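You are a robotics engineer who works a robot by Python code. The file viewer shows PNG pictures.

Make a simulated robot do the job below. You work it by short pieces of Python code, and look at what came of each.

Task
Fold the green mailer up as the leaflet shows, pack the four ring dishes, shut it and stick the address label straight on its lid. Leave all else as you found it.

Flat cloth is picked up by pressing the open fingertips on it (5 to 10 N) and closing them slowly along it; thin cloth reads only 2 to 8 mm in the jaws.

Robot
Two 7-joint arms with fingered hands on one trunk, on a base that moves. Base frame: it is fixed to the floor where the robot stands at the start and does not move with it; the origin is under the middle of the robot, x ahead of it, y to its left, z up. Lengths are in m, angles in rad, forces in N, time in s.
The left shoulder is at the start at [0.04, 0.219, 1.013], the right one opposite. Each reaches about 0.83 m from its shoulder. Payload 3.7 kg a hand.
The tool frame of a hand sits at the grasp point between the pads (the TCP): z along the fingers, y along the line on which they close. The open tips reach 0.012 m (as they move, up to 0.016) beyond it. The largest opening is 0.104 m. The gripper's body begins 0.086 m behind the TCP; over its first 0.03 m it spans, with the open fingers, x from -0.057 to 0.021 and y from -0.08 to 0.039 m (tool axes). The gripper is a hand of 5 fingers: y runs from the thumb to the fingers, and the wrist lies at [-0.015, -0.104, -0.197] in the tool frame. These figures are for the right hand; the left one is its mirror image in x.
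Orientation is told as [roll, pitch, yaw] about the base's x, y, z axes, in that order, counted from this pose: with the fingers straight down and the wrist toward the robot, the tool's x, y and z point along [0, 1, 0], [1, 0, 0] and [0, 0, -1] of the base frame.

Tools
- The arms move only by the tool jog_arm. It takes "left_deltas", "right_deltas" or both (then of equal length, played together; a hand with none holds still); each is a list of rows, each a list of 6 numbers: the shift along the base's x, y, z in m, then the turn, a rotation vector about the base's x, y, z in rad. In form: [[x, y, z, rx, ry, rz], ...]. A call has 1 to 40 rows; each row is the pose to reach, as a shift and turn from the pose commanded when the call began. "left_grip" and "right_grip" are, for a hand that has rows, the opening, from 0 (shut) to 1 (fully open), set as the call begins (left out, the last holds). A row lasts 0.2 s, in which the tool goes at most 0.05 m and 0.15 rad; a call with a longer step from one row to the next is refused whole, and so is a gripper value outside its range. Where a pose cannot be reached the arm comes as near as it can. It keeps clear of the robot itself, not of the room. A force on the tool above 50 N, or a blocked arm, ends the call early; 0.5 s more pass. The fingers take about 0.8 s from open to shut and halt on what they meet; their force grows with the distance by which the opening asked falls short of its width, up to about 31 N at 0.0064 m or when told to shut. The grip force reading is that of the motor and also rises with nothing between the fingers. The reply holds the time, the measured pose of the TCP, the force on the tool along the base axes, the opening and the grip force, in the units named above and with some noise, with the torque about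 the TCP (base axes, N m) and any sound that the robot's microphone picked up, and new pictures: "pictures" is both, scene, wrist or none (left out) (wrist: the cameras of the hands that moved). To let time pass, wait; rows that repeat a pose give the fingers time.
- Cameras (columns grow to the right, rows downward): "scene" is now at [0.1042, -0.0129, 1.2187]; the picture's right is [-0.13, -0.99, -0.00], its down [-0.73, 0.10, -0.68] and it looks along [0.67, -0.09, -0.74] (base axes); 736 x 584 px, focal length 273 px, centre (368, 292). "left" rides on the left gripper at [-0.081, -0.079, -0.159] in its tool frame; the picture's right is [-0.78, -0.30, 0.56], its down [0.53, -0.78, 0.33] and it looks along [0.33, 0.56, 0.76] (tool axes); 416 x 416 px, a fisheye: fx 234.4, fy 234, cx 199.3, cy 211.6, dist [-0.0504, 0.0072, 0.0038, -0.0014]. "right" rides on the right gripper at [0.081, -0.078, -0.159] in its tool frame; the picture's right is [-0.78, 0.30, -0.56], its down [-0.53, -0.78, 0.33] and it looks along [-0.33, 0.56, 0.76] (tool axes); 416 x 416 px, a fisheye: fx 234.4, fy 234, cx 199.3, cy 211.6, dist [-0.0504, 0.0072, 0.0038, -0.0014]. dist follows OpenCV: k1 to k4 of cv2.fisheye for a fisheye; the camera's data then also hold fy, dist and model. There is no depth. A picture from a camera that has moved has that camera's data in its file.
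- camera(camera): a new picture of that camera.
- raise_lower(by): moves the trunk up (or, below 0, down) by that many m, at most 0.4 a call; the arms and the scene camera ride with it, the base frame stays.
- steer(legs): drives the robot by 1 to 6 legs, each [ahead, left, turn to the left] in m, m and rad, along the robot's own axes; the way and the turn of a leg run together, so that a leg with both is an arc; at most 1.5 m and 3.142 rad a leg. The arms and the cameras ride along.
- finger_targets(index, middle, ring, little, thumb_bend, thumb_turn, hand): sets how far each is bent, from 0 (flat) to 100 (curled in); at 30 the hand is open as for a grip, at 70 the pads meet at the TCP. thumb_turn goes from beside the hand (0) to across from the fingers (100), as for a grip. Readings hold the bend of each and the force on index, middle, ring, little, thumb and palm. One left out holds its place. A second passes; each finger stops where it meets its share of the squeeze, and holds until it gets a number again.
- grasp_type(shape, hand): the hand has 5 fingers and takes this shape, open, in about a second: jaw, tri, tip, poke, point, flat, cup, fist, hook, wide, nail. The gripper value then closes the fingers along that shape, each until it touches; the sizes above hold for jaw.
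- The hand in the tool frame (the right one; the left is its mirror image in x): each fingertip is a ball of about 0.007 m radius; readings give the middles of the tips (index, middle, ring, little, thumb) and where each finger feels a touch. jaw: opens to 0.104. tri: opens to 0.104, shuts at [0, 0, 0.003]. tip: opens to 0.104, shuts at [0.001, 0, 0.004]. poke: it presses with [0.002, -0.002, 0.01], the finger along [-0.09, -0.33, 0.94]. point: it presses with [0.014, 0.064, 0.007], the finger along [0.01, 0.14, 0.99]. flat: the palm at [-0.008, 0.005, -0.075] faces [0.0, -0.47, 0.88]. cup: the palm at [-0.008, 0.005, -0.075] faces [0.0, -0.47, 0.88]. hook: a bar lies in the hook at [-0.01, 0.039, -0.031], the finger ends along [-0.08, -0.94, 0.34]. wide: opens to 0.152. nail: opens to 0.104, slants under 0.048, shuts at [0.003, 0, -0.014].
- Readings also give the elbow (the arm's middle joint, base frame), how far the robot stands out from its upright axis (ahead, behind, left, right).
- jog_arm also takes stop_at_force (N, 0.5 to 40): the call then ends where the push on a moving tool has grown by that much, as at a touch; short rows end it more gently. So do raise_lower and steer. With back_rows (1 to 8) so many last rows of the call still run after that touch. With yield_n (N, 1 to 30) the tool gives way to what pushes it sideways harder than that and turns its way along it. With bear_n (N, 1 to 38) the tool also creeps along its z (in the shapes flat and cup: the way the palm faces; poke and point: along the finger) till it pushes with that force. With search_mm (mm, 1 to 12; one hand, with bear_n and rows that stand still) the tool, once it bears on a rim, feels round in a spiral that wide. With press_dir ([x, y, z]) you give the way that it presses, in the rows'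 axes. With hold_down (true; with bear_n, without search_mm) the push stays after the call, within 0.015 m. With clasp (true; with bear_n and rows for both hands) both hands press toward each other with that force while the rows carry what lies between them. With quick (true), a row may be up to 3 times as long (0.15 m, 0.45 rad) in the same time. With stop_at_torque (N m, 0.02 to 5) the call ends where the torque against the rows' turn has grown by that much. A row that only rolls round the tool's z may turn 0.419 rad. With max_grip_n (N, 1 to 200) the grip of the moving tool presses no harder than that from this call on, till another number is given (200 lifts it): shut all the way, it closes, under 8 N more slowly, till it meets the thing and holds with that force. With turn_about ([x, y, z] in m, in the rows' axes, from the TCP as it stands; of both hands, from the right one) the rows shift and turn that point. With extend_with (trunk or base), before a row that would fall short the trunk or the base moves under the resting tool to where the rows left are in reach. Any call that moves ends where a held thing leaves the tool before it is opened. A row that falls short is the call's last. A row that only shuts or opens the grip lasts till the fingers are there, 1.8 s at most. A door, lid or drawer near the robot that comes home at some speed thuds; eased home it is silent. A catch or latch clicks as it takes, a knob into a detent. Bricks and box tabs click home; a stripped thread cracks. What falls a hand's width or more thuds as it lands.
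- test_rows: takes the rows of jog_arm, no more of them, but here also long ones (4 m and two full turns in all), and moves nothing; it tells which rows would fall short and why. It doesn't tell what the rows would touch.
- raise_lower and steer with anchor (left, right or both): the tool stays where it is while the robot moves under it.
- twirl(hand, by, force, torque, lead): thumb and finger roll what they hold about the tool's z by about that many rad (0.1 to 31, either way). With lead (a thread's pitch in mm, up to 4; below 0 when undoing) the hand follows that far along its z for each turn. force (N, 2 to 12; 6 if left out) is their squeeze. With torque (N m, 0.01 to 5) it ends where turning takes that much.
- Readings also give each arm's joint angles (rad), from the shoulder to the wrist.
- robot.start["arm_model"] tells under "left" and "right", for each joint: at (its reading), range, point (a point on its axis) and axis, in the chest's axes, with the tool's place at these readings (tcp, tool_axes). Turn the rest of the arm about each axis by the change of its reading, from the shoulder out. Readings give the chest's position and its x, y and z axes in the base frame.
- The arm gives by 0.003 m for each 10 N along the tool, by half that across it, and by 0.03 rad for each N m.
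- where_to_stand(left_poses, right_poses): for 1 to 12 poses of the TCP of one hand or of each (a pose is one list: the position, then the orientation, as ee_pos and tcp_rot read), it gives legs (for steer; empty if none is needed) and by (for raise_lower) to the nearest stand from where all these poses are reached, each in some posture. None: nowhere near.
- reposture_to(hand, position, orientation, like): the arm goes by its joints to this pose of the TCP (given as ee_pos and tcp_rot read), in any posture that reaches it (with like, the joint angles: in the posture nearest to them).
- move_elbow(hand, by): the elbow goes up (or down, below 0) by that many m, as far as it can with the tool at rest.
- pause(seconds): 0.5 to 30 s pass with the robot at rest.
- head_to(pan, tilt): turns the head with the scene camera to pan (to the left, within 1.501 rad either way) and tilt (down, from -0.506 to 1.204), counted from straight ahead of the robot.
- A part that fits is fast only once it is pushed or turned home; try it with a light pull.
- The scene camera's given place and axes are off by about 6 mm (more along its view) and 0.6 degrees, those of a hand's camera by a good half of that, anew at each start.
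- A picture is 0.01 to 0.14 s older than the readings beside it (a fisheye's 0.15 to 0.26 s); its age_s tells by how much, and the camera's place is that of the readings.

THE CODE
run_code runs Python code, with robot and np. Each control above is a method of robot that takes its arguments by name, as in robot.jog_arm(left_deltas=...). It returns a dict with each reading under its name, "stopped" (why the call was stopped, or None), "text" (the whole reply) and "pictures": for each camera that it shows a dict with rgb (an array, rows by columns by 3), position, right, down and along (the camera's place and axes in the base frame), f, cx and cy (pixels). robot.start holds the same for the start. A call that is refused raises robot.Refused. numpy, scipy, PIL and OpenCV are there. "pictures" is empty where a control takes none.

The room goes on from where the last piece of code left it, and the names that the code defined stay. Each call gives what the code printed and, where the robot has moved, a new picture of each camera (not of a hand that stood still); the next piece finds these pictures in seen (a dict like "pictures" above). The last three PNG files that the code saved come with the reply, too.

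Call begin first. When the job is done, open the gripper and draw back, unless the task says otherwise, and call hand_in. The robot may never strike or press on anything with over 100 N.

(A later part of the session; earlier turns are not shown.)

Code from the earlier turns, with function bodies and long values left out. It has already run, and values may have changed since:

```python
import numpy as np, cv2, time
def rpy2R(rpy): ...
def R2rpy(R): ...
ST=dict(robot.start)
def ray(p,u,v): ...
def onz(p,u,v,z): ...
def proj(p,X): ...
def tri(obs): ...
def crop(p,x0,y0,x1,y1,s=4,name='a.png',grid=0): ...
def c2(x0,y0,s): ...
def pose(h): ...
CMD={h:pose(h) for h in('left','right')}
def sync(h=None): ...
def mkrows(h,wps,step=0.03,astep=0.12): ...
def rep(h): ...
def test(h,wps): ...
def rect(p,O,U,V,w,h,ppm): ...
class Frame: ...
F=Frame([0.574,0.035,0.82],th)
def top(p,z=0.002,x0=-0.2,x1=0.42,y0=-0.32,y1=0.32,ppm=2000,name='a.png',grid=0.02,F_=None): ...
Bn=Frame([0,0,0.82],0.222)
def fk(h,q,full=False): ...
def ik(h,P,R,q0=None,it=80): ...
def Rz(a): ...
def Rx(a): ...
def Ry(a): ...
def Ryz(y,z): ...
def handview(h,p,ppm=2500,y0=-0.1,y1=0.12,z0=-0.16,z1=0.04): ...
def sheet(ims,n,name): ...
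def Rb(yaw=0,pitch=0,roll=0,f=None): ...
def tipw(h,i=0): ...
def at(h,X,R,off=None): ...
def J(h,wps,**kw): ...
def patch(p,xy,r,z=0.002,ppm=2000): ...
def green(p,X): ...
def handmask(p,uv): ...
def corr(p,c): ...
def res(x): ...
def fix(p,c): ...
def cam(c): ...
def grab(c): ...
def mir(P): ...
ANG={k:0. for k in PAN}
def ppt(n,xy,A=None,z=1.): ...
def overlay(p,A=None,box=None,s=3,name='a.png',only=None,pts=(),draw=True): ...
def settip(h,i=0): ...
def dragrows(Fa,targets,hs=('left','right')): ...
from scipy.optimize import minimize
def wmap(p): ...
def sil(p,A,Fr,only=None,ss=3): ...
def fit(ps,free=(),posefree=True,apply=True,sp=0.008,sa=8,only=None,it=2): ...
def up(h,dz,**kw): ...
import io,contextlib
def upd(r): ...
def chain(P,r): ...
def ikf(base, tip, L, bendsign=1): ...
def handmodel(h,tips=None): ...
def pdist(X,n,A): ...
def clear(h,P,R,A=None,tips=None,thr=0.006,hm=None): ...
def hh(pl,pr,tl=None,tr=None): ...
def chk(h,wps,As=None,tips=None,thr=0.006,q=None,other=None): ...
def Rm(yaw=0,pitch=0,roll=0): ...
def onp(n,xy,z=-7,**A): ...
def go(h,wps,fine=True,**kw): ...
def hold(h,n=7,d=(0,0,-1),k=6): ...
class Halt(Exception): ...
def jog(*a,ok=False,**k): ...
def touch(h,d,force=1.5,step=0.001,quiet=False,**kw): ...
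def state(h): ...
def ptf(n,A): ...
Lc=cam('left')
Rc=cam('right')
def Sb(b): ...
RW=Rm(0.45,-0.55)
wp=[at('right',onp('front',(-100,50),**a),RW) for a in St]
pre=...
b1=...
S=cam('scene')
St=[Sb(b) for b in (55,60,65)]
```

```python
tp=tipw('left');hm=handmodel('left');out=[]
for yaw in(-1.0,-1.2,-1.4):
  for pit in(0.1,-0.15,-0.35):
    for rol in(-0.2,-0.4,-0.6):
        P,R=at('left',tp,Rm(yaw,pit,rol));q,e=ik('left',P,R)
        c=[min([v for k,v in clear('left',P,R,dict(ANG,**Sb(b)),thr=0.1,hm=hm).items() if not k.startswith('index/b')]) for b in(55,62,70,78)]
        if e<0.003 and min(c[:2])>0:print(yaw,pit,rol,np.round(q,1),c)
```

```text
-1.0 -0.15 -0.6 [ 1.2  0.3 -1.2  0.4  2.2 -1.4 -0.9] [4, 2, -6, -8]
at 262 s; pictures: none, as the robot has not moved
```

```python
J('right',[at('right',onp('front',(-100,50),z=-5.5,**Sb(b)),RW) for b in np.arange(50,13,-3)],hold=2,quiet=True)
state('right')
J('right',[(CMD['right'][0]+F.R@[-0.012,0,-0.004],None)],quiet=True)
ANG.update(tilt=18,back=18,front=62)
def fit(ps,free=(),posefree=True,apply=True,sp=0.008,sa=8,only=None,it=2,tie={}):
    Ws=[wmap(p) for p in ps]
    def un(x):
        A=dict(ANG);k=3 if posefree else 0
        for i,n in enumerate(free):
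            A[n]=ANG[n]+x[k+i]*sa
            if n in tie:A[tie[n]]=A[n]
        Fr=Frame(F.O+[x[0]*sp,x[1]*sp,0],F.th+x[2]*sp*4) if posefree else F
        return A,Fr
    def f(x):
        A,Fr=un(x);return -sum((sil(p,A,Fr,only)*w).sum() for p,w in zip(ps,Ws))
    n=(3 if posefree else 0)+len(free);x=np.zeros(n)
    for s in (1,0.3,0.15)[:it]:
        x=minimize(f,x,method='Nelder-Mead',options=dict(initial_simplex=np.vstack([x,x+s*np.eye(n)]),xatol=0.02,fatol=0.5,maxfev=120*n)).x
    A,Fr=un(x)
    if apply: ANG.update(A);F.set(Fr.O,Fr.th)
    print('fit: bench',Bn.l(Fr.O)[:2],'deg',round(np.degrees(Fr.th-Bn.th),1),{n:round(float(A[n]),1) for n in free})
def cams(*cs):
    upd(robot.pause(seconds=0.5));return [cam(c) for c in (cs or('scene','left','right'))]
C=cams();fit(C,free=['tilt','front'],tie={'tilt':'back'})
f0=ANG['front']
def Sb(b):return dict(tilt=b,back=b,front=f0+6)
hm=handmodel('left')
for yaw in(-1.0,-1.2,-1.35):
  for pit in(0.1,-0.15):
    for rol in(0,-0.2,-0.35):
        P,R=at('left',F.w([0.122,0.145,0.009]),Rm(yaw,pit,rol));q,e=ik('left',P,R)
        c=[min([v for k,v in clear('left',P,R,dict(ANG,**Sb(b)),thr=0.1,hm=hm).items() if not (k.startswith('index/b') or k=='index/ebL')]) for b in(55,62,70,78,85)]
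        if e<0.003 and min(c[:2])>0:print(yaw,pit,rol,np.round(q,1),c)
```

```text
right tip [-79.8  48.7  61.4] F [-0.16  0.45 -0.08] [0.1, 0.0, 0.0, 0.0, 0.0, 0.0] []
fit: bench [ 0.4521 -0.027 ] deg 1.6 {'tilt': 23.8, 'front': 61.8}
-1.0 0.1 0 [ 1.4  0.7 -1.4  1.2  1.7 -1.1 -0.5] [3, 13, 21, 13, -1]
-1.0 0.1 -0.2 [ 1.4  0.6 -1.4  0.9  1.9 -1.2 -0.7] [4, 4, 4, 4, 4]
-1.0 -0.15 0 [ 1.2  0.8 -1.3  1.3  1.8 -0.8 -0.7] [3, 6, 8, -8, -21]
-1.0 -0.15 -0.2 [ 1.2  0.7 -1.2  1.   2.  -1.1 -0.8] [13, 2, 1, 10, 3]
-1.0 -0.15 -0.35 [ 1.2  0.6 -1.2  0.8  2.1 -1.2 -0.9] [3, 3, -2, -1, 3]
-1.2 0.1 0 [ 1.4  0.6 -1.4  1.   1.8 -1.2 -0.9] [15, 15, 15, 15, 15]
-1.35 0.1 0 [ 1.4  0.5 -1.3  0.8  1.8 -1.3 -1.1] [11, 11, 11, 11, 11]
-1.35 -0.15 0 [ 1.3  0.5 -1.2  0.8  2.  -1.2 -1.3] [8, 2, -7, 3, 8]
at 267 s; pictures: scene, right, left
```

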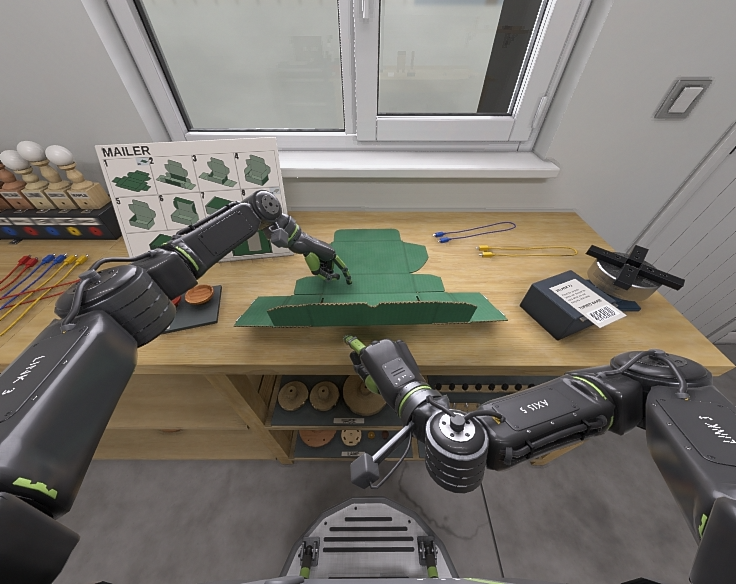

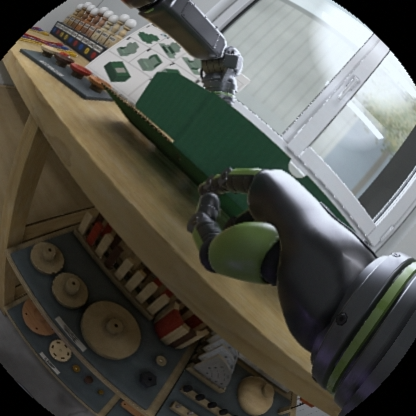

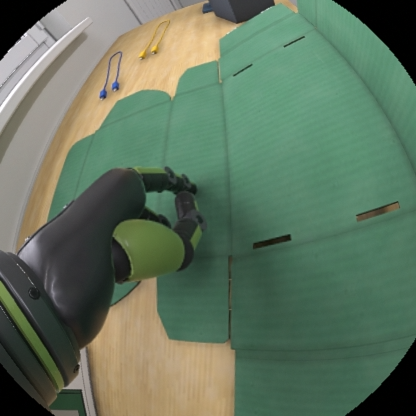

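```python
RH=Rm(-1.2,0.1,0)
sync('left');up('left',0.02);settip('left')
go('left',[at('left',F.w([0.117,0.133,0.028]),RH),at('left',F.w([0.117,0.133,0.017]),RH)])
touch('left',[0,0,-0.012]);hold('left',14,k=12)
for b in(55,62,70,78,85,90):print(b,clear('left',*pose('left'),dict(ANG,**Sb(b)),thr=0.02))
def RWb(b):return Rm(0.45,-0.55+0.25*max(0,b-45)/40)
def tiltp(b,z=-5.5):return at('right',onp('front',(-100,100),z=z,**Sb(b)),RWb(b))
St=[Sb(b) for b in (20,50,65,85)]
chk('right',[tiltp(a['tilt']) for a in St],St,other=CMD['left']);
C=cams();fit(C,free=['tilt'],tie={'tilt':'back'})
```

```text
STOP stopped in row 8 (left hand): the force on the tool changed by as much as was asked 
left tip [114.8 127.8  10. ] [[-0.0149, 0.0644, 0.006], None, None, None, None] [1.0, 0.1, 0.1, 0.0, 0.0, 0.1] [-0.6, -0.1, 1.3]
left hold [114.7 129.    8.6] [-4.5, 2.7, 14.7] [15.2, 0.1, 0.1, 0.0, 0.0, 0.1]
55 {'index/back': 7, 'index/ebL': 0, 'index/bench': 2, 'cam/efL': 12}
62 {'index/back': 7, 'index/ebL': 0, 'index/bench': 2, 'cam/efL': 18}
70 {'index/back': 7, 'index/ebL': 0, 'index/bench': 2, 'cam/inL': 17}
78 {'index/back': 7, 'index/ebL': 0, 'index/bench': 2, 'thumb/sideL': 19, 'thumb/stripL': 17, 'thumb/inL': 16}
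85 {'index/back': 7, 'index/ebL': 0, 'index/bench': 2, 'thumb/sideL': 12, 'thumb/stripL': 9, 'thumb/inL': 8, 'palm/sideL': 13, 'palm/stripL': 12, 'palm/inL': 9, 'wrist/inL': 8}
90 {'index/back': 7, 'index/ebL': 0, 'index/bench': 2, 'thumb/sideL': 7, 'thumb/stripL': 4, 'thumb/inL': 3, 'palm/efL': 18, 'palm/sideL': 3, 'palm/stripL': 2, 'palm/inL': -4, 'wrist/inL': -5}
0 ok [ 1.   0.4 -1.7  2.3 -0.2 -1.5  1.4] {'index/front': -2} (0.147, 'cam', 'index')
1 ok [ 1.2  0.4 -1.5  2.2  0.2 -1.4  1.3] {'index/front': -2} (0.098, 'cam', 'index')
2 ok [ 1.3  0.4 -1.4  2.1  0.4 -1.3  1.2] {'index/front': -2} (0.094, 'cam', 'index')
3 ok [ 1.4  0.4 -1.4  1.8  0.7 -1.2  1. ] {'index/front': -2} (0.078, 'palm', 'index')
fit: bench [ 0.4517 -0.0252] deg 1.2 {'tilt': 23.0}
at 276 s; pictures: scene, left
```

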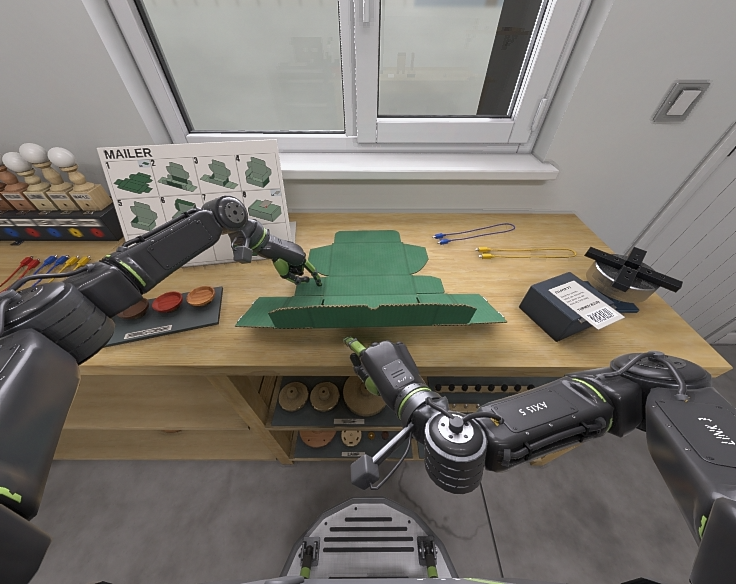

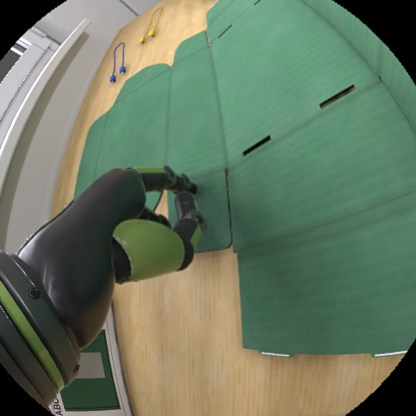

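```python
settip('right')
go('right',[tiltp(18,-14)],step=0.015)
for b0,b1 in((18,50),(50,66),(66,82)):
    J('right',[tiltp(b) for b in np.arange(b0,b1+1,2)],hold=3,quiet=True,stop_at_force=8)
    state('right')
    if ST['right_finger forces'][0]<0.5:break
ANG.update(Sb(b1))
C=cams();fit([C[0],C[1]],free=['tilt'],tie={'tilt':'back'})
overlay(C[0],box=(200,180,540,420),s=3);
```

```text
right tip [-16.4  98.7 144.6] F [-2.08 -0.54  0.56] [1.4, 0.0, 0.1, 0.0, 0.0, 0.1] [[0.0122, 0.0712, 0.0055]]
right tip [ 26.6 101.8 164.1] F [-1.95 -0.2   1.32] [2.6, 0.0, 0.0, 0.1, 0.0, 0.0] [[0.0107, 0.0712, 0.0047]]
right tip [ 73.1  99.4 171.6] F [-1.34  0.    0.89] [1.1, 0.0, 0.0, 0.1, 0.0, 0.0] [[0.01, 0.0692, 0.0047]]
fit: bench [ 0.4527 -0.0279] deg 1.2 {'tilt': 83.7}
at 291 s; pictures: scene, right, a.png
```

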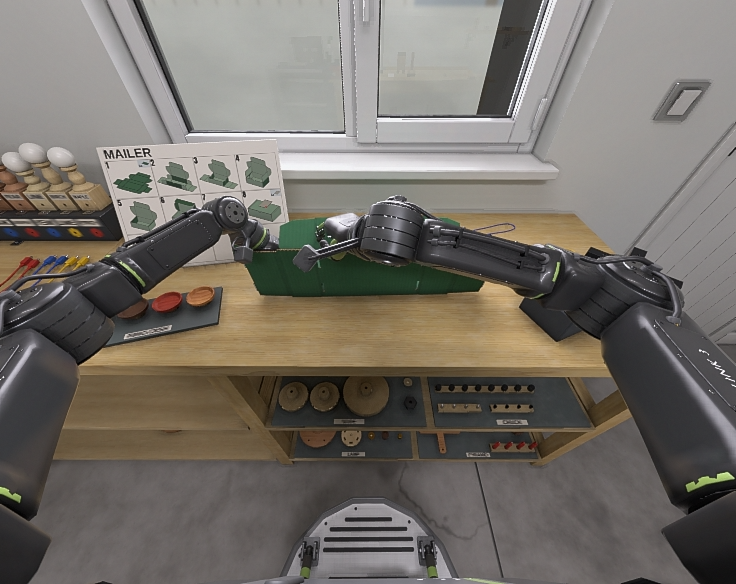

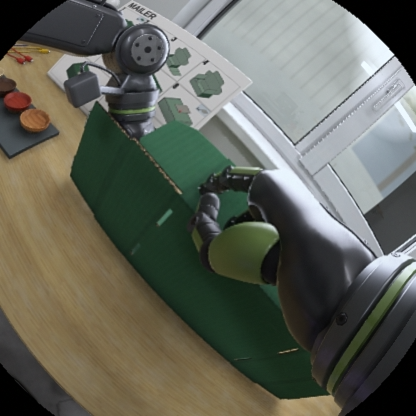

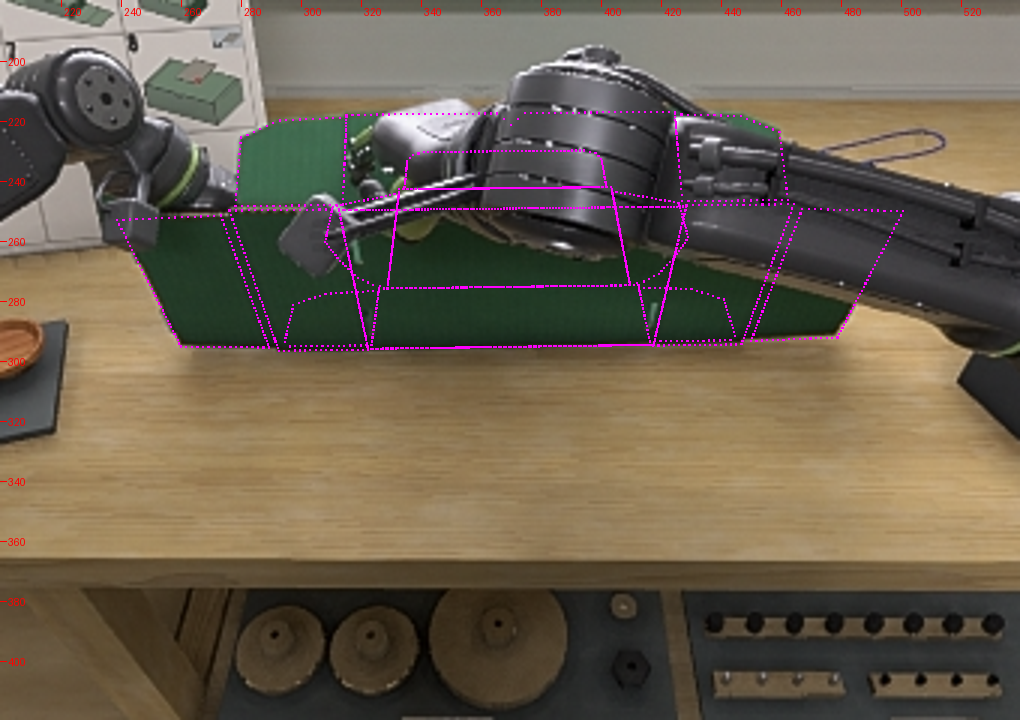

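```python
J('right',[tiltp(b) for b in np.arange(82,45,-3)],hold=2,quiet=True);state('right')
go('right',[(CMD['right'][0]+F.R@[-0.02,-0.02,0.03],None)],fine=False)
ANG.update(tilt=55,back=55,front=62)
sync('left');up('left',0.015)
wp=[(CMD['left'][0]+F.R@[0.0,0.06,0.01],None),(CMD['left'][0]+F.R@[0.0,0.14,0.06],None)]
for P,_ in wp:print(clear('left',P,CMD['left'][1],thr=0.02))
C=cams();fit(C,free=['tilt','front'],tie={'tilt':'back'})
overlay(C[0],box=(200,180,540,420),s=3);
```

```text
right tip [-26.7 100.4 135.6] F [-0.21  0.01 -0.04] [0.1, 0.1, 0.0, 0.0, 0.1, 0.0] []
{}
{}
fit: bench [ 0.4533 -0.023 ] deg 2.1 {'tilt': 50.4, 'front': 59.8}
at 297 s; pictures: scene, right, left, a.png
```

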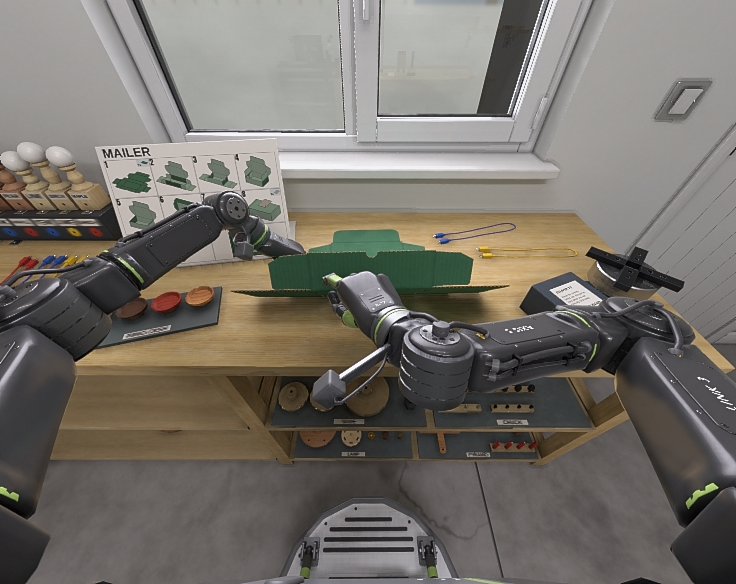

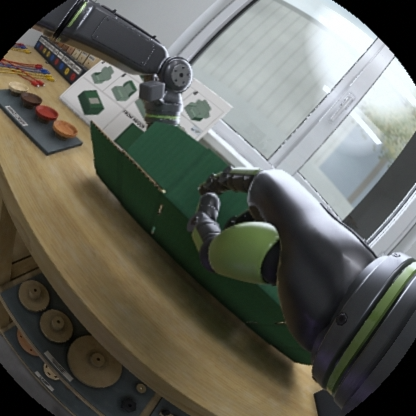

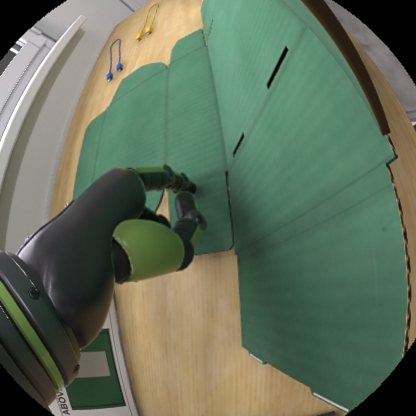

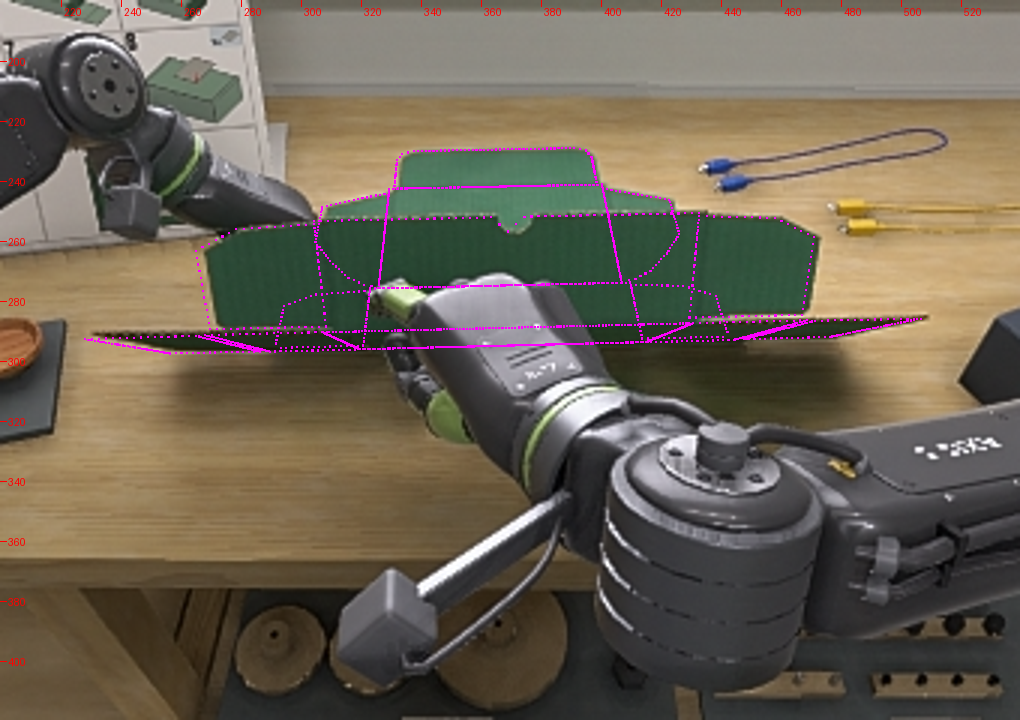

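```python
go('left',wp+[(wp[-1][0]+F.R@[-0.05,0.0,0.06],None)],fine=False)
go('right',[(CMD['right'][0]+F.R@[0.0,-0.1,0.03],None)],fine=False)
r=upd(robot.raise_lower(by=0.11));sync()
upd(robot.grasp_type(shape='jaw',hand='right'))
J('right',[(None,None)],g=0.4,hold=3,quiet=True)
C=cams();fit(C,free=['tilt','front'],tie={'tilt':'back'})
print(ST['right_fingertips'],ST['right_gripper_width'])
def pinchp(A,r=136,y=-28,pit=None):
    a=A.get('tilt',0)+A['front'];pit=np.clip(np.radians(a-90),-0.5,0.25) if pit is None else pit
    return (F.w(ppt('front',(-r,y),dict(ANG,**A))),Rm(0,pit))
A0=dict(tilt=ANG['tilt'],front=ANG['front'])
wp=[pinchp(A0,190),pinchp(A0,160),pinchp(A0)]+[pinchp(dict(A0,tilt=t)) for t in(40,25,10,0)]
chk('right',wp,[A0]*3+[dict(A0,tilt=t) for t in(40,25,10,0)],other=CMD['left']);
overlay(C[0],box=(200,180,540,440),s=3);
```

```text
STOP  ['right hand out of reach, approached as far as the arm can: row 4 (row 4: joint 4 at its end (1 is at the shoulder); short by 0.025 m and 0.0 rad)']
Traceback (most recent call last):
  File "code43", line 3, in <module>
    go('right',[(CMD['right'][0]+F.R@[0.0,-0.1,0.03],None)],fine=False)
    ~~^^^^^^^^^^^^^^^^^^^^^^^^^^^^^^^^^^^^^^^^^^^^^^^^^^^^^^^^^^^^^^^^^
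  File "code27", line 11, in go
    else: r=J(h,wps,**kw)
            ~^^^^^^^^^^^^
  File "code16", line 15, in J
    return jog(**{'L' if h=='left' else 'R':wps},**({('lg' if h=='left' else 'rg'):g} if g is not None else {}),**kw)
  File "code29", line 8, in jog
    if short or (r['stopped'] and not ok): raise Halt(r['stopped'] or 'short')
                                           ^^^^^^^^^^^^^^^^^^^^^^^^^^^^^^^^^^^
Halt: short
at 301 s; pictures: scene, right, left
```

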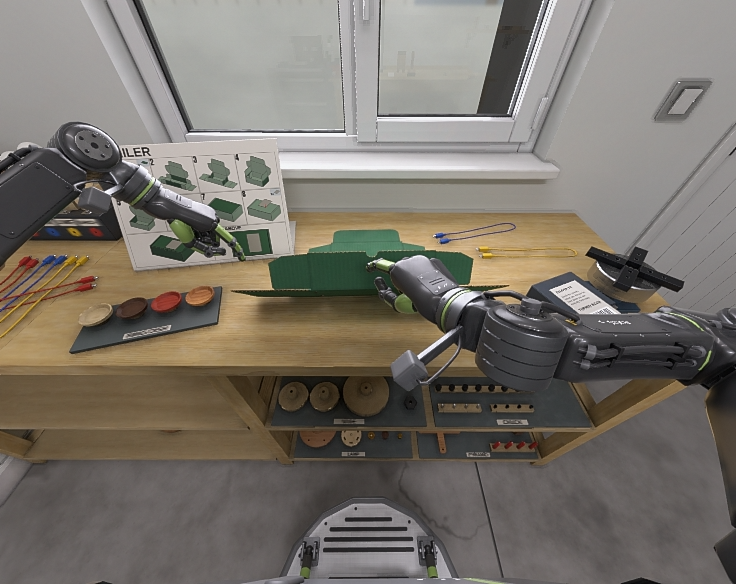

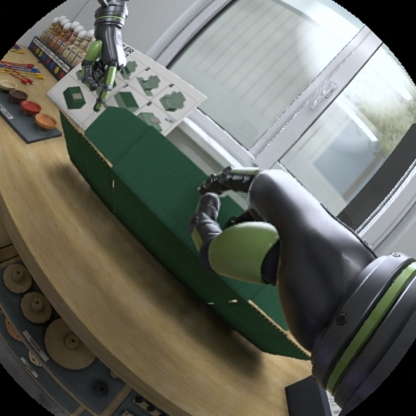

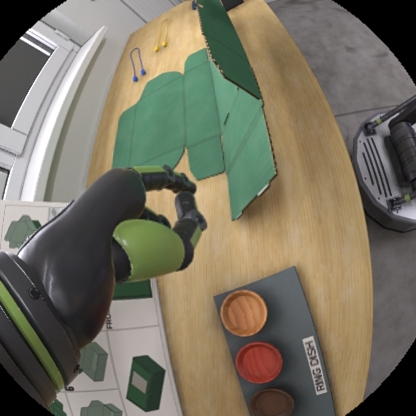

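```python
sync()
r=upd(robot.raise_lower(by=0.11));sync()
upd(robot.grasp_type(shape='jaw',hand='right'))
J('right',[(None,None)],g=0.4,hold=3,quiet=True)
C=cams();fit(C,free=['tilt','front'],tie={'tilt':'back'})
print(ST['right_fingertips'],ST['right_gripper_width'])
def pinchp(A,r=136,y=-28,pit=None):
    a=A.get('tilt',0)+A['front'];pit=np.clip(np.radians(a-90),-0.5,0.25) if pit is None else pit
    return (F.w(ppt('front',(-r,y),dict(ANG,**A))),Rm(0,pit))
A0=dict(tilt=ANG['tilt'],front=ANG['front'])
wp=[pinchp(A0,190),pinchp(A0,160),pinchp(A0)]+[pinchp(dict(A0,tilt=t)) for t in(40,25,10,0)]
chk('right',wp,[A0]*3+[dict(A0,tilt=t) for t in(40,25,10,0)],other=CMD['left']);
overlay(C[0],box=(200,180,540,440),s=3);
```

```text
fit: bench [ 0.4533 -0.0274] deg 1.9 {'tilt': 50.2, 'front': 61.7}
[[0.006, 0.0262, 0.0041], [-0.0105, 0.0273, 0.005], [-0.0267, 0.0281, 0.0004], [-0.0424, 0.0304, -0.012], [-0.0004, -0.0282, 0.0033]] 0.0422
0 ok [ 1.5  0.3 -1.3  1.6  1.1 -1.6  1.1] {} (0.224, 'index', 'cam')
1 ok [ 1.4  0.4 -1.3  1.6  1.1 -1.6  1.2] {} (0.218, 'index', 'cam')
2 ok [ 1.4  0.4 -1.4  1.7  1.  -1.6  1.2] {} (0.215, 'index', 'cam')
3 ok [ 1.4  0.4 -1.4  1.8  1.  -1.6  1.3] {} (0.229, 'index', 'cam')
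4 ok [ 1.3  0.5 -1.5  2.1  0.6 -1.6  1.6] {} (0.274, 'index', 'cam')
5 ok [ 1.1  0.5 -1.8  2.2  0.1 -1.7  1.8] {} (0.316, 'index', 'index')
6 ok [ 1.   0.4 -2.   2.2 -0.3 -1.8  1.9] {} (0.336, 'index', 'index')
at 307 s; pictures: scene, right, left, a.png
```

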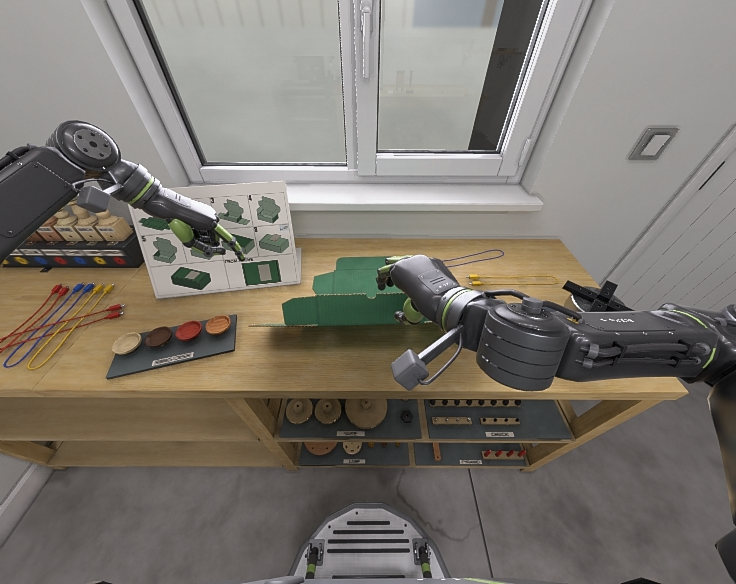

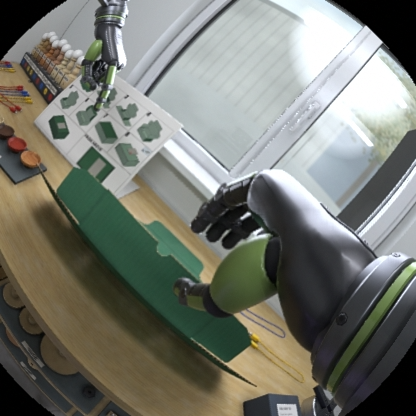

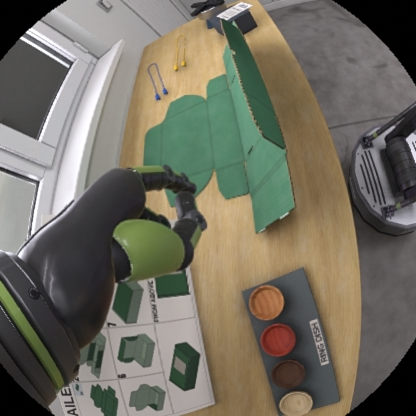

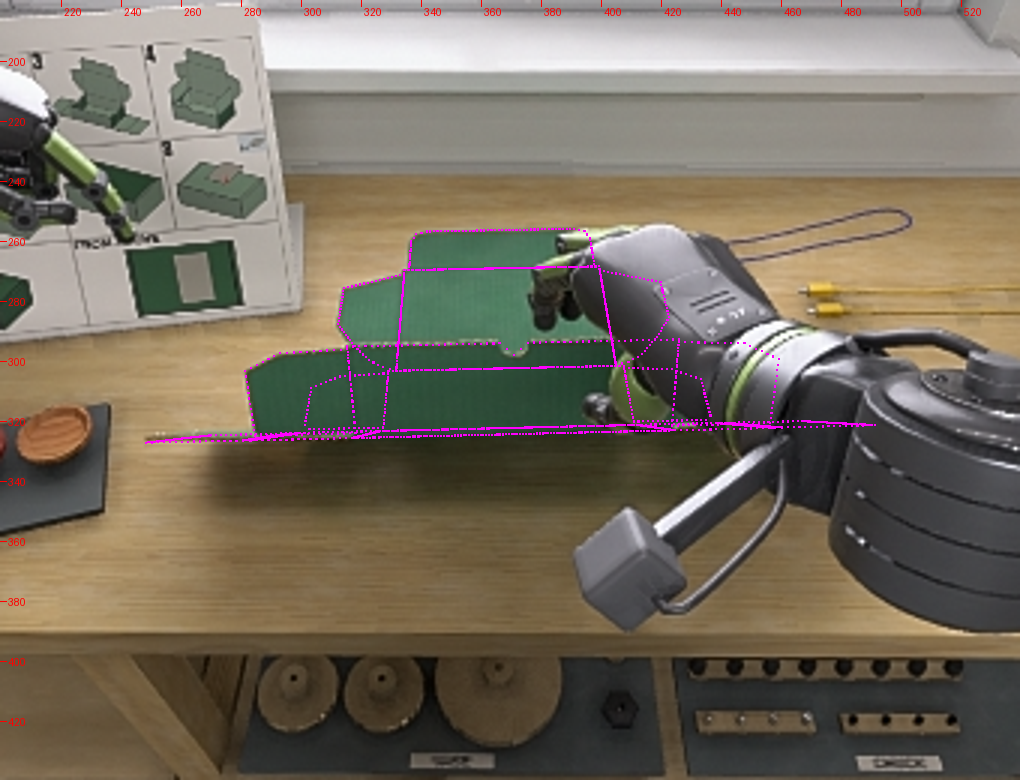

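```python
go('right',[(CMD['right'][0]+F.R@[0.03,0,0.0],None),wp[0],wp[2]],step=0.02)
J('right',[(None,None)],g=0,hold=6,max_grip_n=8,quiet=True)
print(ST['right_gripper_width'],ST['right_finger forces'],ST['right_contact_force'])
path=[pinchp(dict(A0,tilt=t)) for t in np.linspace(A0['tilt'],25,12)]
J('right',path,hold=2,quiet=True,stop_at_force=8);state('right')
ANG.update(back=52,tilt=25)
overlay(cam('scene'),box=(200,180,540,440),s=3);
```

```text
0.0 [6.4, 0.1, 0.7, 1.0, 8.4, 0.0] [0.1, 0.5, -0.1]
right tip [-63.6 -21.  120. ] F [-0.12 -0.17  0.57] [6.5, 0.2, 0.9, 1.1, 8.4, 0.0] [[0.0063, -0.0014, 0.0054], [-0.0265, -0.0022, 0.0016], [-0.0431, -0.0042, -0.0116], [-0.001, -0.0053, 0.0029]]
at 318 s; pictures: scene, right, a.png
```

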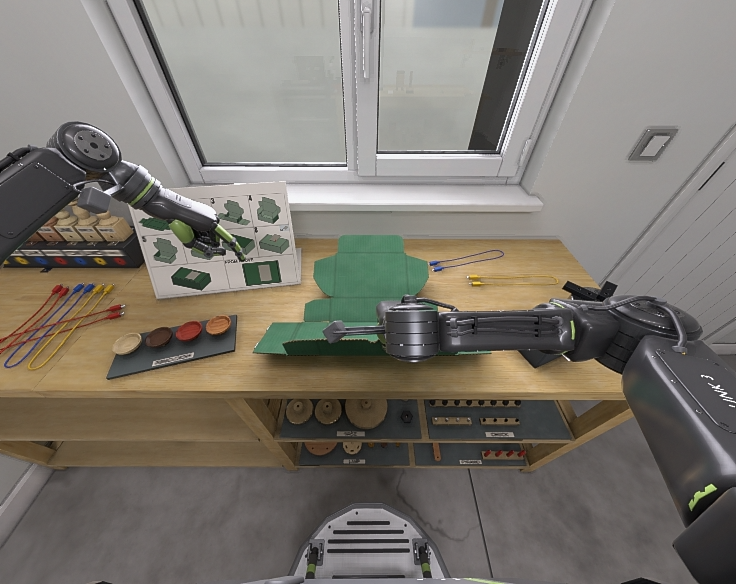

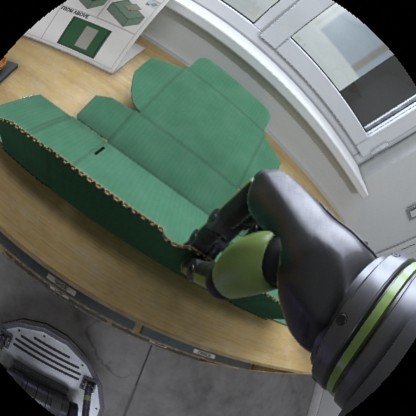

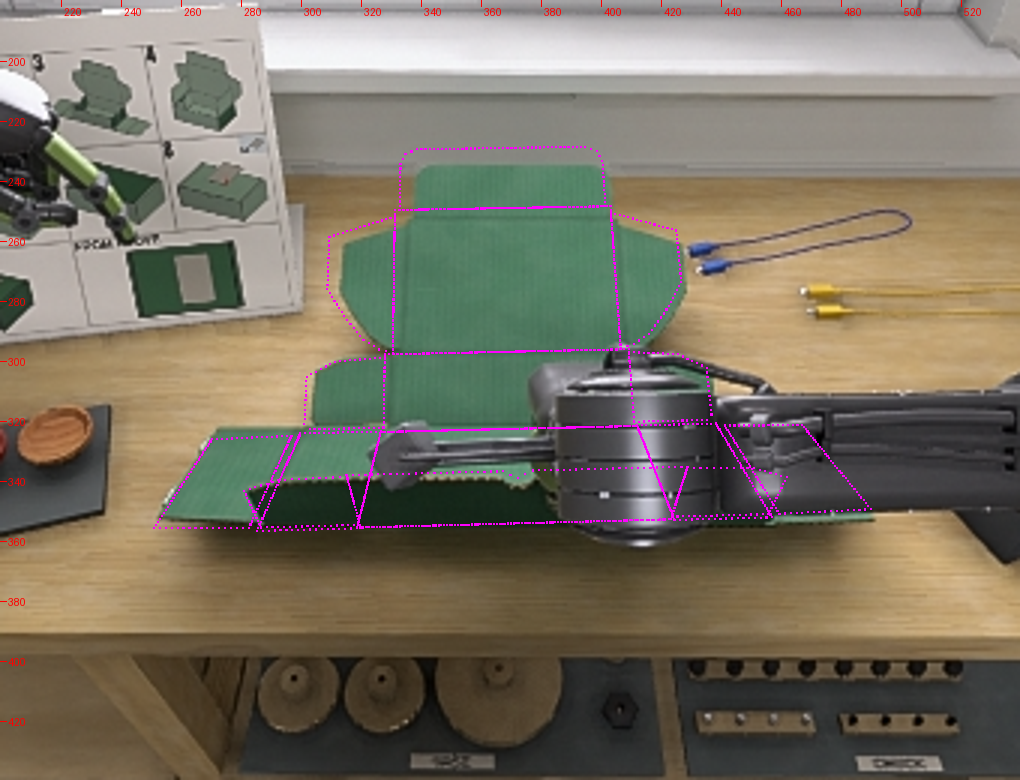

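```python
path=[pinchp(dict(A0,tilt=t)) for t in np.linspace(25,0,12)]
J('right',path,hold=2,quiet=True,stop_at_force=4,ok=True);state('right')
J('right',[(None,None)],g=0.3,hold=4,quiet=True)
ANG.update(tilt=0,back=48,lid=-4)
P,R=CMD['right']
go('right',[(P-R[:,2]*0.03+[0,0,0.01],None),(F.w([-0.03,-0.16,0.17]),Rm(0.6,-0.3)),(F.w([0.0,-0.24,0.17]),Rm(0.9,-0.3))],fine=False)
upd(robot.grasp_type(shape='point',hand='right'))
C=cams();fit(C,free=['back','lid','front'])
overlay(C[0],box=(200,180,540,440),s=3);
```

```text
STOP stopped in row 13 (right hand): the force on the tool changed by as much as was asked 
right tip [-100.3  -19.2   51. ] F [0.46 0.19 0.3 ] [6.1, 0.4, 1.7, 0.0, 8.2, 0.0] [[0.0068, -0.0003, 0.0041], [-0.0109, -0.0016, 0.0036], [-0.0282, -0.0016, 0.0009], [-0.0008, -0.0038, 0.0027]]
fit: bench [ 0.4538 -0.0302] deg 0.7 {'back': 45.5, 'lid': -0.3, 'front': 57.2}
at 330 s; pictures: scene, right, a.png
```

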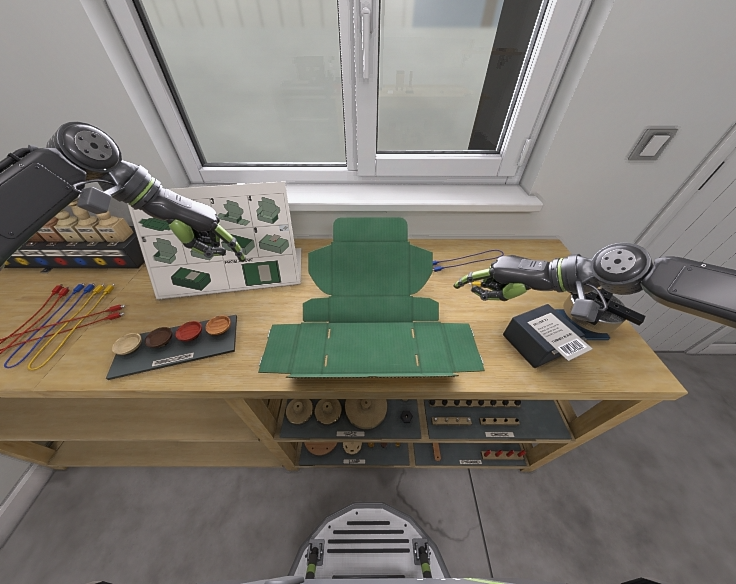

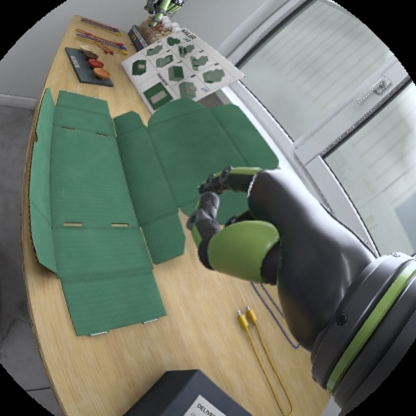

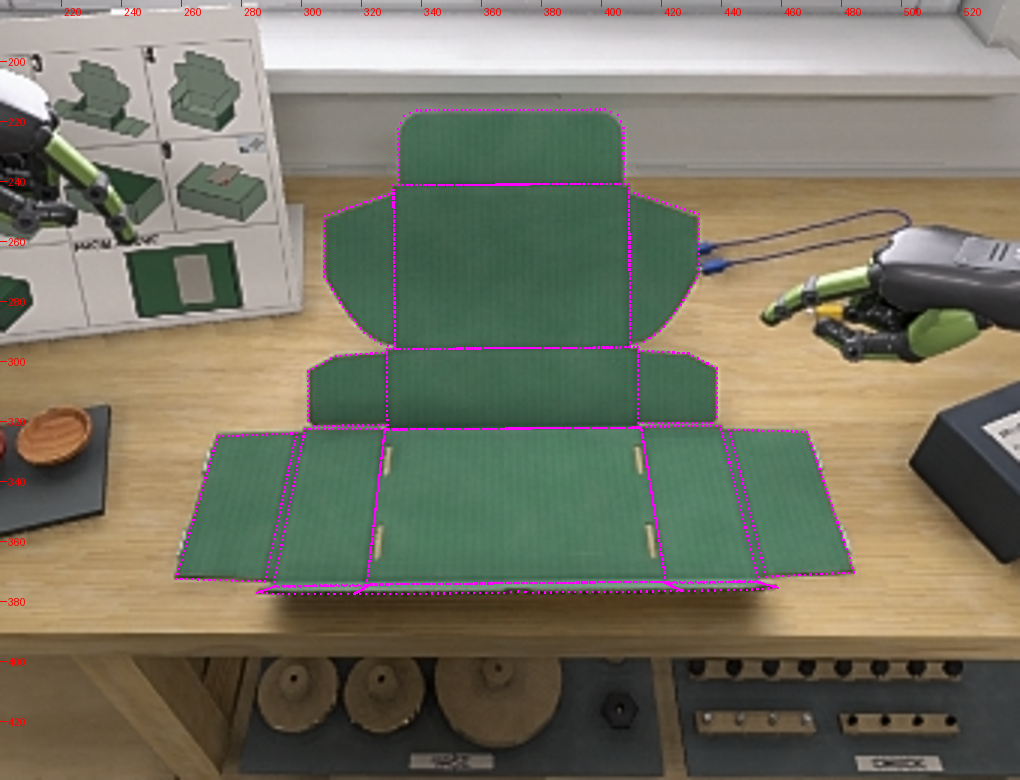

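```python
def ft(h,**k):
    r=upd(robot.finger_targets(hand=h,**k));upd(robot.pause(seconds=0.6));print(h,ST[h+'_bend'],ST[h+'_fingertips']);return r
upd(robot.grasp_type(shape='jaw',hand='right'))
ft('right',index=66,middle=52,ring=40,little=35,thumb_bend=40,thumb_turn=97)
settip('right');settip('left')
def Rside(h,rho,tilt,sw=0):
    s=1 if h=='right' else -1
    rho,tilt,sw=np.radians([rho,tilt,sw])
    n=np.array([np.sin(rho),0,-np.cos(rho)]);u=np.array([np.cos(rho),0,np.sin(rho)])
    z=np.array([0,s,0])*np.cos(tilt)-u*np.sin(tilt)
    return F.R@Ryz(n*np.cos(sw)+z*np.sin(sw),z*np.cos(sw)-n*np.sin(sw))
def Sk(b):return dict(back=b,lid=12*np.clip((b-45)/29,0,1))
def backp(b,fy=-104,z=-7):
    A=Sk(b);a=b+A['lid']
    return at('right',onp('lid',(205,fy),z=z,**A),Rside('right',90+(a-90)*0.65,np.interp(b,[45,120],[5,35])))
bs=[45,60,75,90,105,122]
RH=Rm(-0.55,-0.2);holdL=at('left',F.w([0.005,-0.085,0.009]),RH)
chk('left',[holdL]*2,[Sk(110),Sk(122)],thr=0.015)
chk('right',[backp(42,-200),backp(42,-150)],thr=0.01)
chk('right',[backp(b) for b in bs],[Sk(b) for b in bs],other=holdL,thr=0.01);
```

```text
right [52.0, 52.0, 38.0, 36.0, 41.0, 96.0] [[0.0065, 0.0255, 0.006], [-0.0102, 0.031, 0.004], [-0.0266, 0.0482, 0.0005], [-0.0421, 0.0512, -0.0164], [0.0049, -0.0479, 0.0028]]
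0 ok [ 0.8  0.4 -1.4  1.7  0.2 -1.   1. ] {'index/base': 0, 'index/bench': 2, 'thumb/base': 15, 'thumb/front': 15} 
1 ok [ 0.8  0.4 -1.4  1.7  0.2 -1.   1. ] {'index/base': 0, 'index/bench': 2, 'ring/lid': 14, 'little/lid': 10, 'thumb/base': 15, 'thumb/front': 15, 'palm/lid': 8} 
0 IKERR 0.004 [ 1.1  0.4 -1.4  0.1  2.8 -1.2  0.1] {'palm/printer': 9, 'wrist/printer': 0} 
1 ok [ 1.1  0.5 -1.4  0.5  2.8 -0.9  0.2] {'index/wingR': 8, 'wrist/printer': 0} 
0 ok [ 1.1  0.5 -1.4  0.7  2.8 -0.8  0.2] {'index/lid': 0, 'index/wingR': 1, 'middle/lid': 10, 'middle/wingR': 10, 'wrist/printer': 8} (0.124, 'index', 'thumb')
1 ok [ 1.   0.7 -1.4  1.1  2.8 -0.6 -0. ] {'index/lid': 0, 'index/wingR': 1, 'middle/lid': 8, 'middle/wingR': 8, 'palm/wingR': 9} (0.102, 'index', 'thumb')
2 ok [ 0.9  0.8 -1.3  1.3  2.8 -0.4 -0.3] {'index/lid': 0, 'index/wingR': 1, 'middle/lid': 6, 'middle/wingR': 6, 'palm/wingR': 7} (0.076, 'index', 'thumb')
3 ok [ 0.8  0.9 -1.2  1.5  2.7 -0.3 -0.5] {'index/lid': 0, 'index/wingR': 1, 'middle/lid': 5, 'middle/wingR': 4, 'palm/wingR': 5} (0.055, 'index', 'thumb')
4 ok [ 0.6  0.9 -1.   1.7  2.6 -0.1 -0.7] {'index/lid': 0, 'index/wingR': 1, 'middle/lid': 5, 'middle/wingR': 3, 'palm/wingR': 2} (0.039, 'index', 'thumb')
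5 ok [ 0.2  0.8 -0.7  1.8  2.5 -0.1 -0.9] {'index/lid': 0, 'index/wingR': 1, 'middle/lid': 4, 'middle/wingR': 2, 'palm/wingR': -1} (0.042, 'palm', 'thumb')
at 333 s; pictures: scene, right
```

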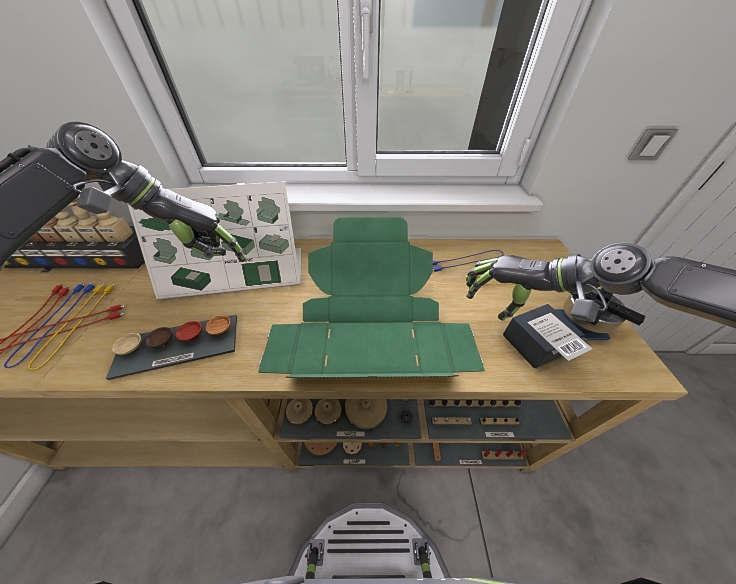

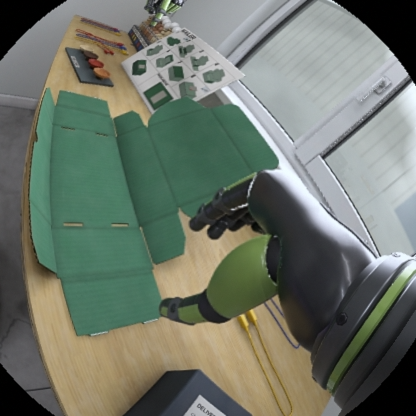

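```python
ft('right',index=68)
settip('right')
go('left',[(CMD['left'][0]+F.R@[-0.06,0,0.0],None)],fine=False)
r=upd(robot.steer(legs=[[0.05,0,0]],anchor='both'));sync();print(r['stopped'],r['robot x, y, heading'])
def backp(b,fy=-106,z=-7):
    A=Sk(b);a=b+A['lid']
    return at('right',onp('lid',(205,fy),z=z,**A),Rside('right',90+(a-90)*0.7,np.interp(b,[45,120],[20,35])))
chk('left',[holdL]*2,[Sk(110),Sk(122)],thr=0.015)
pre=[backp(60,-230),backp(44,-200,-14),backp(44,-150,-14),backp(44,-106,-14)]
chk('right',pre,thr=0.015)
chk('right',[backp(b) for b in bs],[Sk(b) for b in bs],other=holdL,thr=0.01);
test('right',pre+[backp(b) for b in bs])
```

```text
right [68.0, 52.0, 40.0, 36.0, 41.0, 96.0] [[0.0063, 0.0105, 0.0042], [-0.0102, 0.031, 0.004], [-0.0269, 0.0473, 0.0007], [-0.0421, 0.0512, -0.0164], [0.0049, -0.0479, 0.0028]]
None [0.0092, -0.0219, 0.232]
0 ok [ 0.7  0.4 -1.4  1.9  0.1 -1.1  1.1] {'index/base': 0, 'index/bench': 2, 'thumb/base': 15, 'thumb/front': 15} 
1 ok [ 0.7  0.4 -1.4  1.9  0.1 -1.1  1.1] {'index/base': 0, 'index/bench': 2, 'ring/lid': 14, 'little/lid': 10, 'thumb/base': 15, 'thumb/front': 15, 'palm/lid': 8} 
0 ok [ 1.2  0.9 -1.6  1.   2.8 -0.8 -0.1] {} 
1 ok [ 1.2  0.6 -1.7  0.6  2.8 -1.   0.1] {} 
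2 ok [ 1.2  0.6 -1.7  0.7  2.8 -0.8  0.2] {'index/wingR': 10} 
3 ok [ 1.2  0.6 -1.8  0.8  2.8 -0.7  0.3] {'index/lid': 10, 'index/wingR': 10, 'palm/wingR': 11} 
0 ok [ 1.3  0.6 -1.8  0.9  2.8 -0.7  0.2] {'index/lid': 0, 'index/wingR': 0, 'palm/wingR': 8} (0.134, 'index', 'thumb')
1 ok [ 1.2  0.8 -1.7  1.3  2.8 -0.4  0. ] {'index/lid': 0, 'index/wingR': 0, 'palm/wingR': 7} (0.111, 'index', 'thumb')
2 ok [ 1.1  0.9 -1.5  1.5  2.7 -0.2 -0.2] {'index/lid': 0, 'index/wingR': 0, 'palm/wingR': 7} (0.085, 'index', 'thumb')
3 ok [ 0.8  1.  -1.3  1.7  2.7 -0.1 -0.4] {'index/lid': 0, 'index/wingR': 0, 'palm/wingR': 5} (0.062, 'index', 'thumb')
4 ok [ 0.5  1.  -0.9  1.8  2.6 -0.  -0.6] {'index/lid': 0, 'index/wingR': 0, 'palm/wingR': 4} (0.042, 'index', 'thumb')
5 ok [ 0.   0.8 -0.5  1.9  2.4 -0.1 -0.9] {'index/lid': 0, 'index/wingR': 0, 'palm/wingR': 3} (0.035, 'index', 'thumb')
every row is in reach
right fingertips at the last pose, as now bent (base frame): [[0.48, -0.031, 0.926], [0.507, -0.035, 0.925], [0.528, -0.043, 0.924], [0.539, -0.063, 0.922], [0.432, -0.044, 0.896]]
at 338 s; pictures: scene, right, left
```

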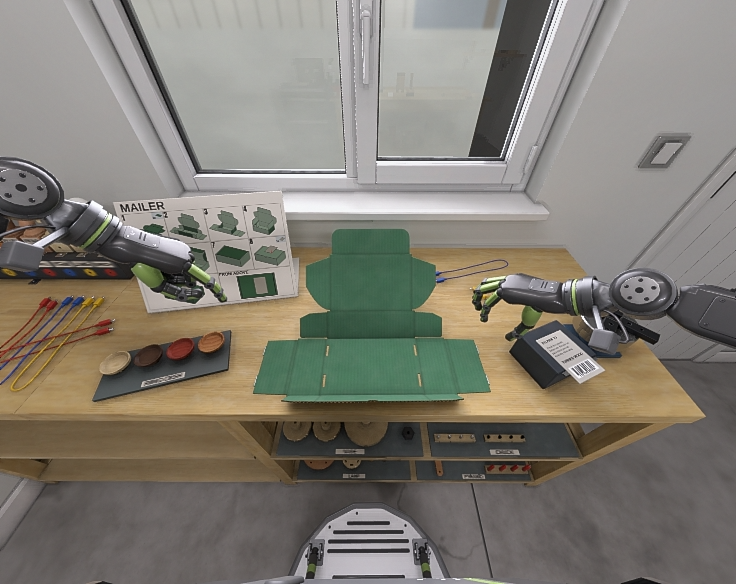

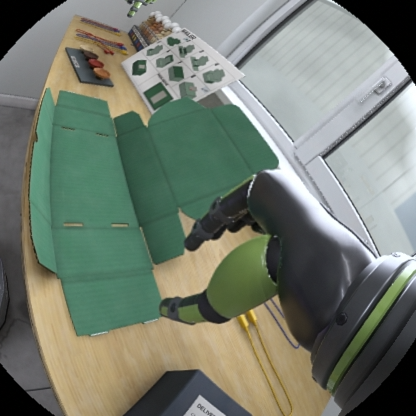

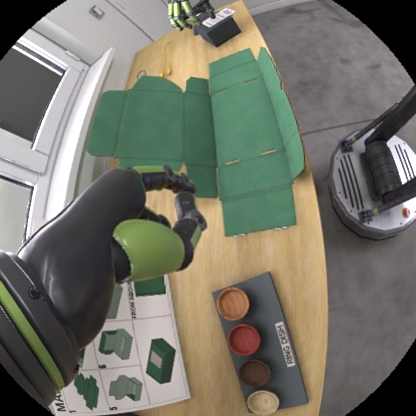

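```python
def place_hold(h,xy,R,n=14,via=(),hi=0.09):
    settip(h)
    go(h,list(via)+[at(h,F.w([*xy,hi]),R),at(h,F.w([*xy,0.02]),R)])
    settip(h);go(h,[at(h,F.w([*xy,0.016]),R)],fine=False)
    with contextlib.redirect_stdout(io.StringIO()): touch(h,[0,0,-0.012])
    hold(h,n,k=12)
place_hold('left',(0.005,-0.085),RH,via=[at('left',F.w([-0.01,0.1,0.15]),Rm(-0.8,-0.1))])
go('right',pre,step=0.02)
state('right');print(Bn.l(ST['right_elbow']))
C=cams();fit(C,free=['back'])
for b0,b1 in((42,66),(66,90)):
    J('right',[backp(b) for b in np.arange(b0,b1+1,2)],hold=3,quiet=True,stop_at_force=8)
    state('right')
    if ST['right_finger forces'][0]<0.4:break
ANG.update(Sk(b1))
C=cams();fit(C,free=['back','lid','wingR'])
overlay(C[0],box=(200,180,540,440),s=3);
```

```text
left hold [  8.2 -88.1   7.7] [-1.1, 0.8, 13.0] [13.2, 0.1, 0.0, 0.1, 0.0, 0.0]
right tip [ 179.3 -104.8   77.7] F [-0.18  0.56  1.2 ] [0.1, 0.0, 0.1, 0.0, 0.1, 0.0] []
[ 0.2921 -0.3969  0.28  ]
fit: bench [ 0.4521 -0.0305] deg 0.8 {'back': 45.4}
right tip [ 127.6 -104.   117.7] F [ 0.77 -0.29 -0.61] [1.2, 0.0, 0.1, 0.1, 0.1, 0.1] [[0.006, 0.0067, 0.0042]]
right tip [  72.4 -104.8  130. ] F [ 1.68 -0.22 -0.36] [1.3, 0.0, 0.0, 0.0, 0.1, 0.0] [[0.0047, 0.005, 0.0043]]
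fit: bench [ 0.4533 -0.0324] deg 1.1 {'back': 90.3, 'lid': 11.1, 'wingR': 5.0}
at 364 s; pictures: scene, right, left, a.png
```

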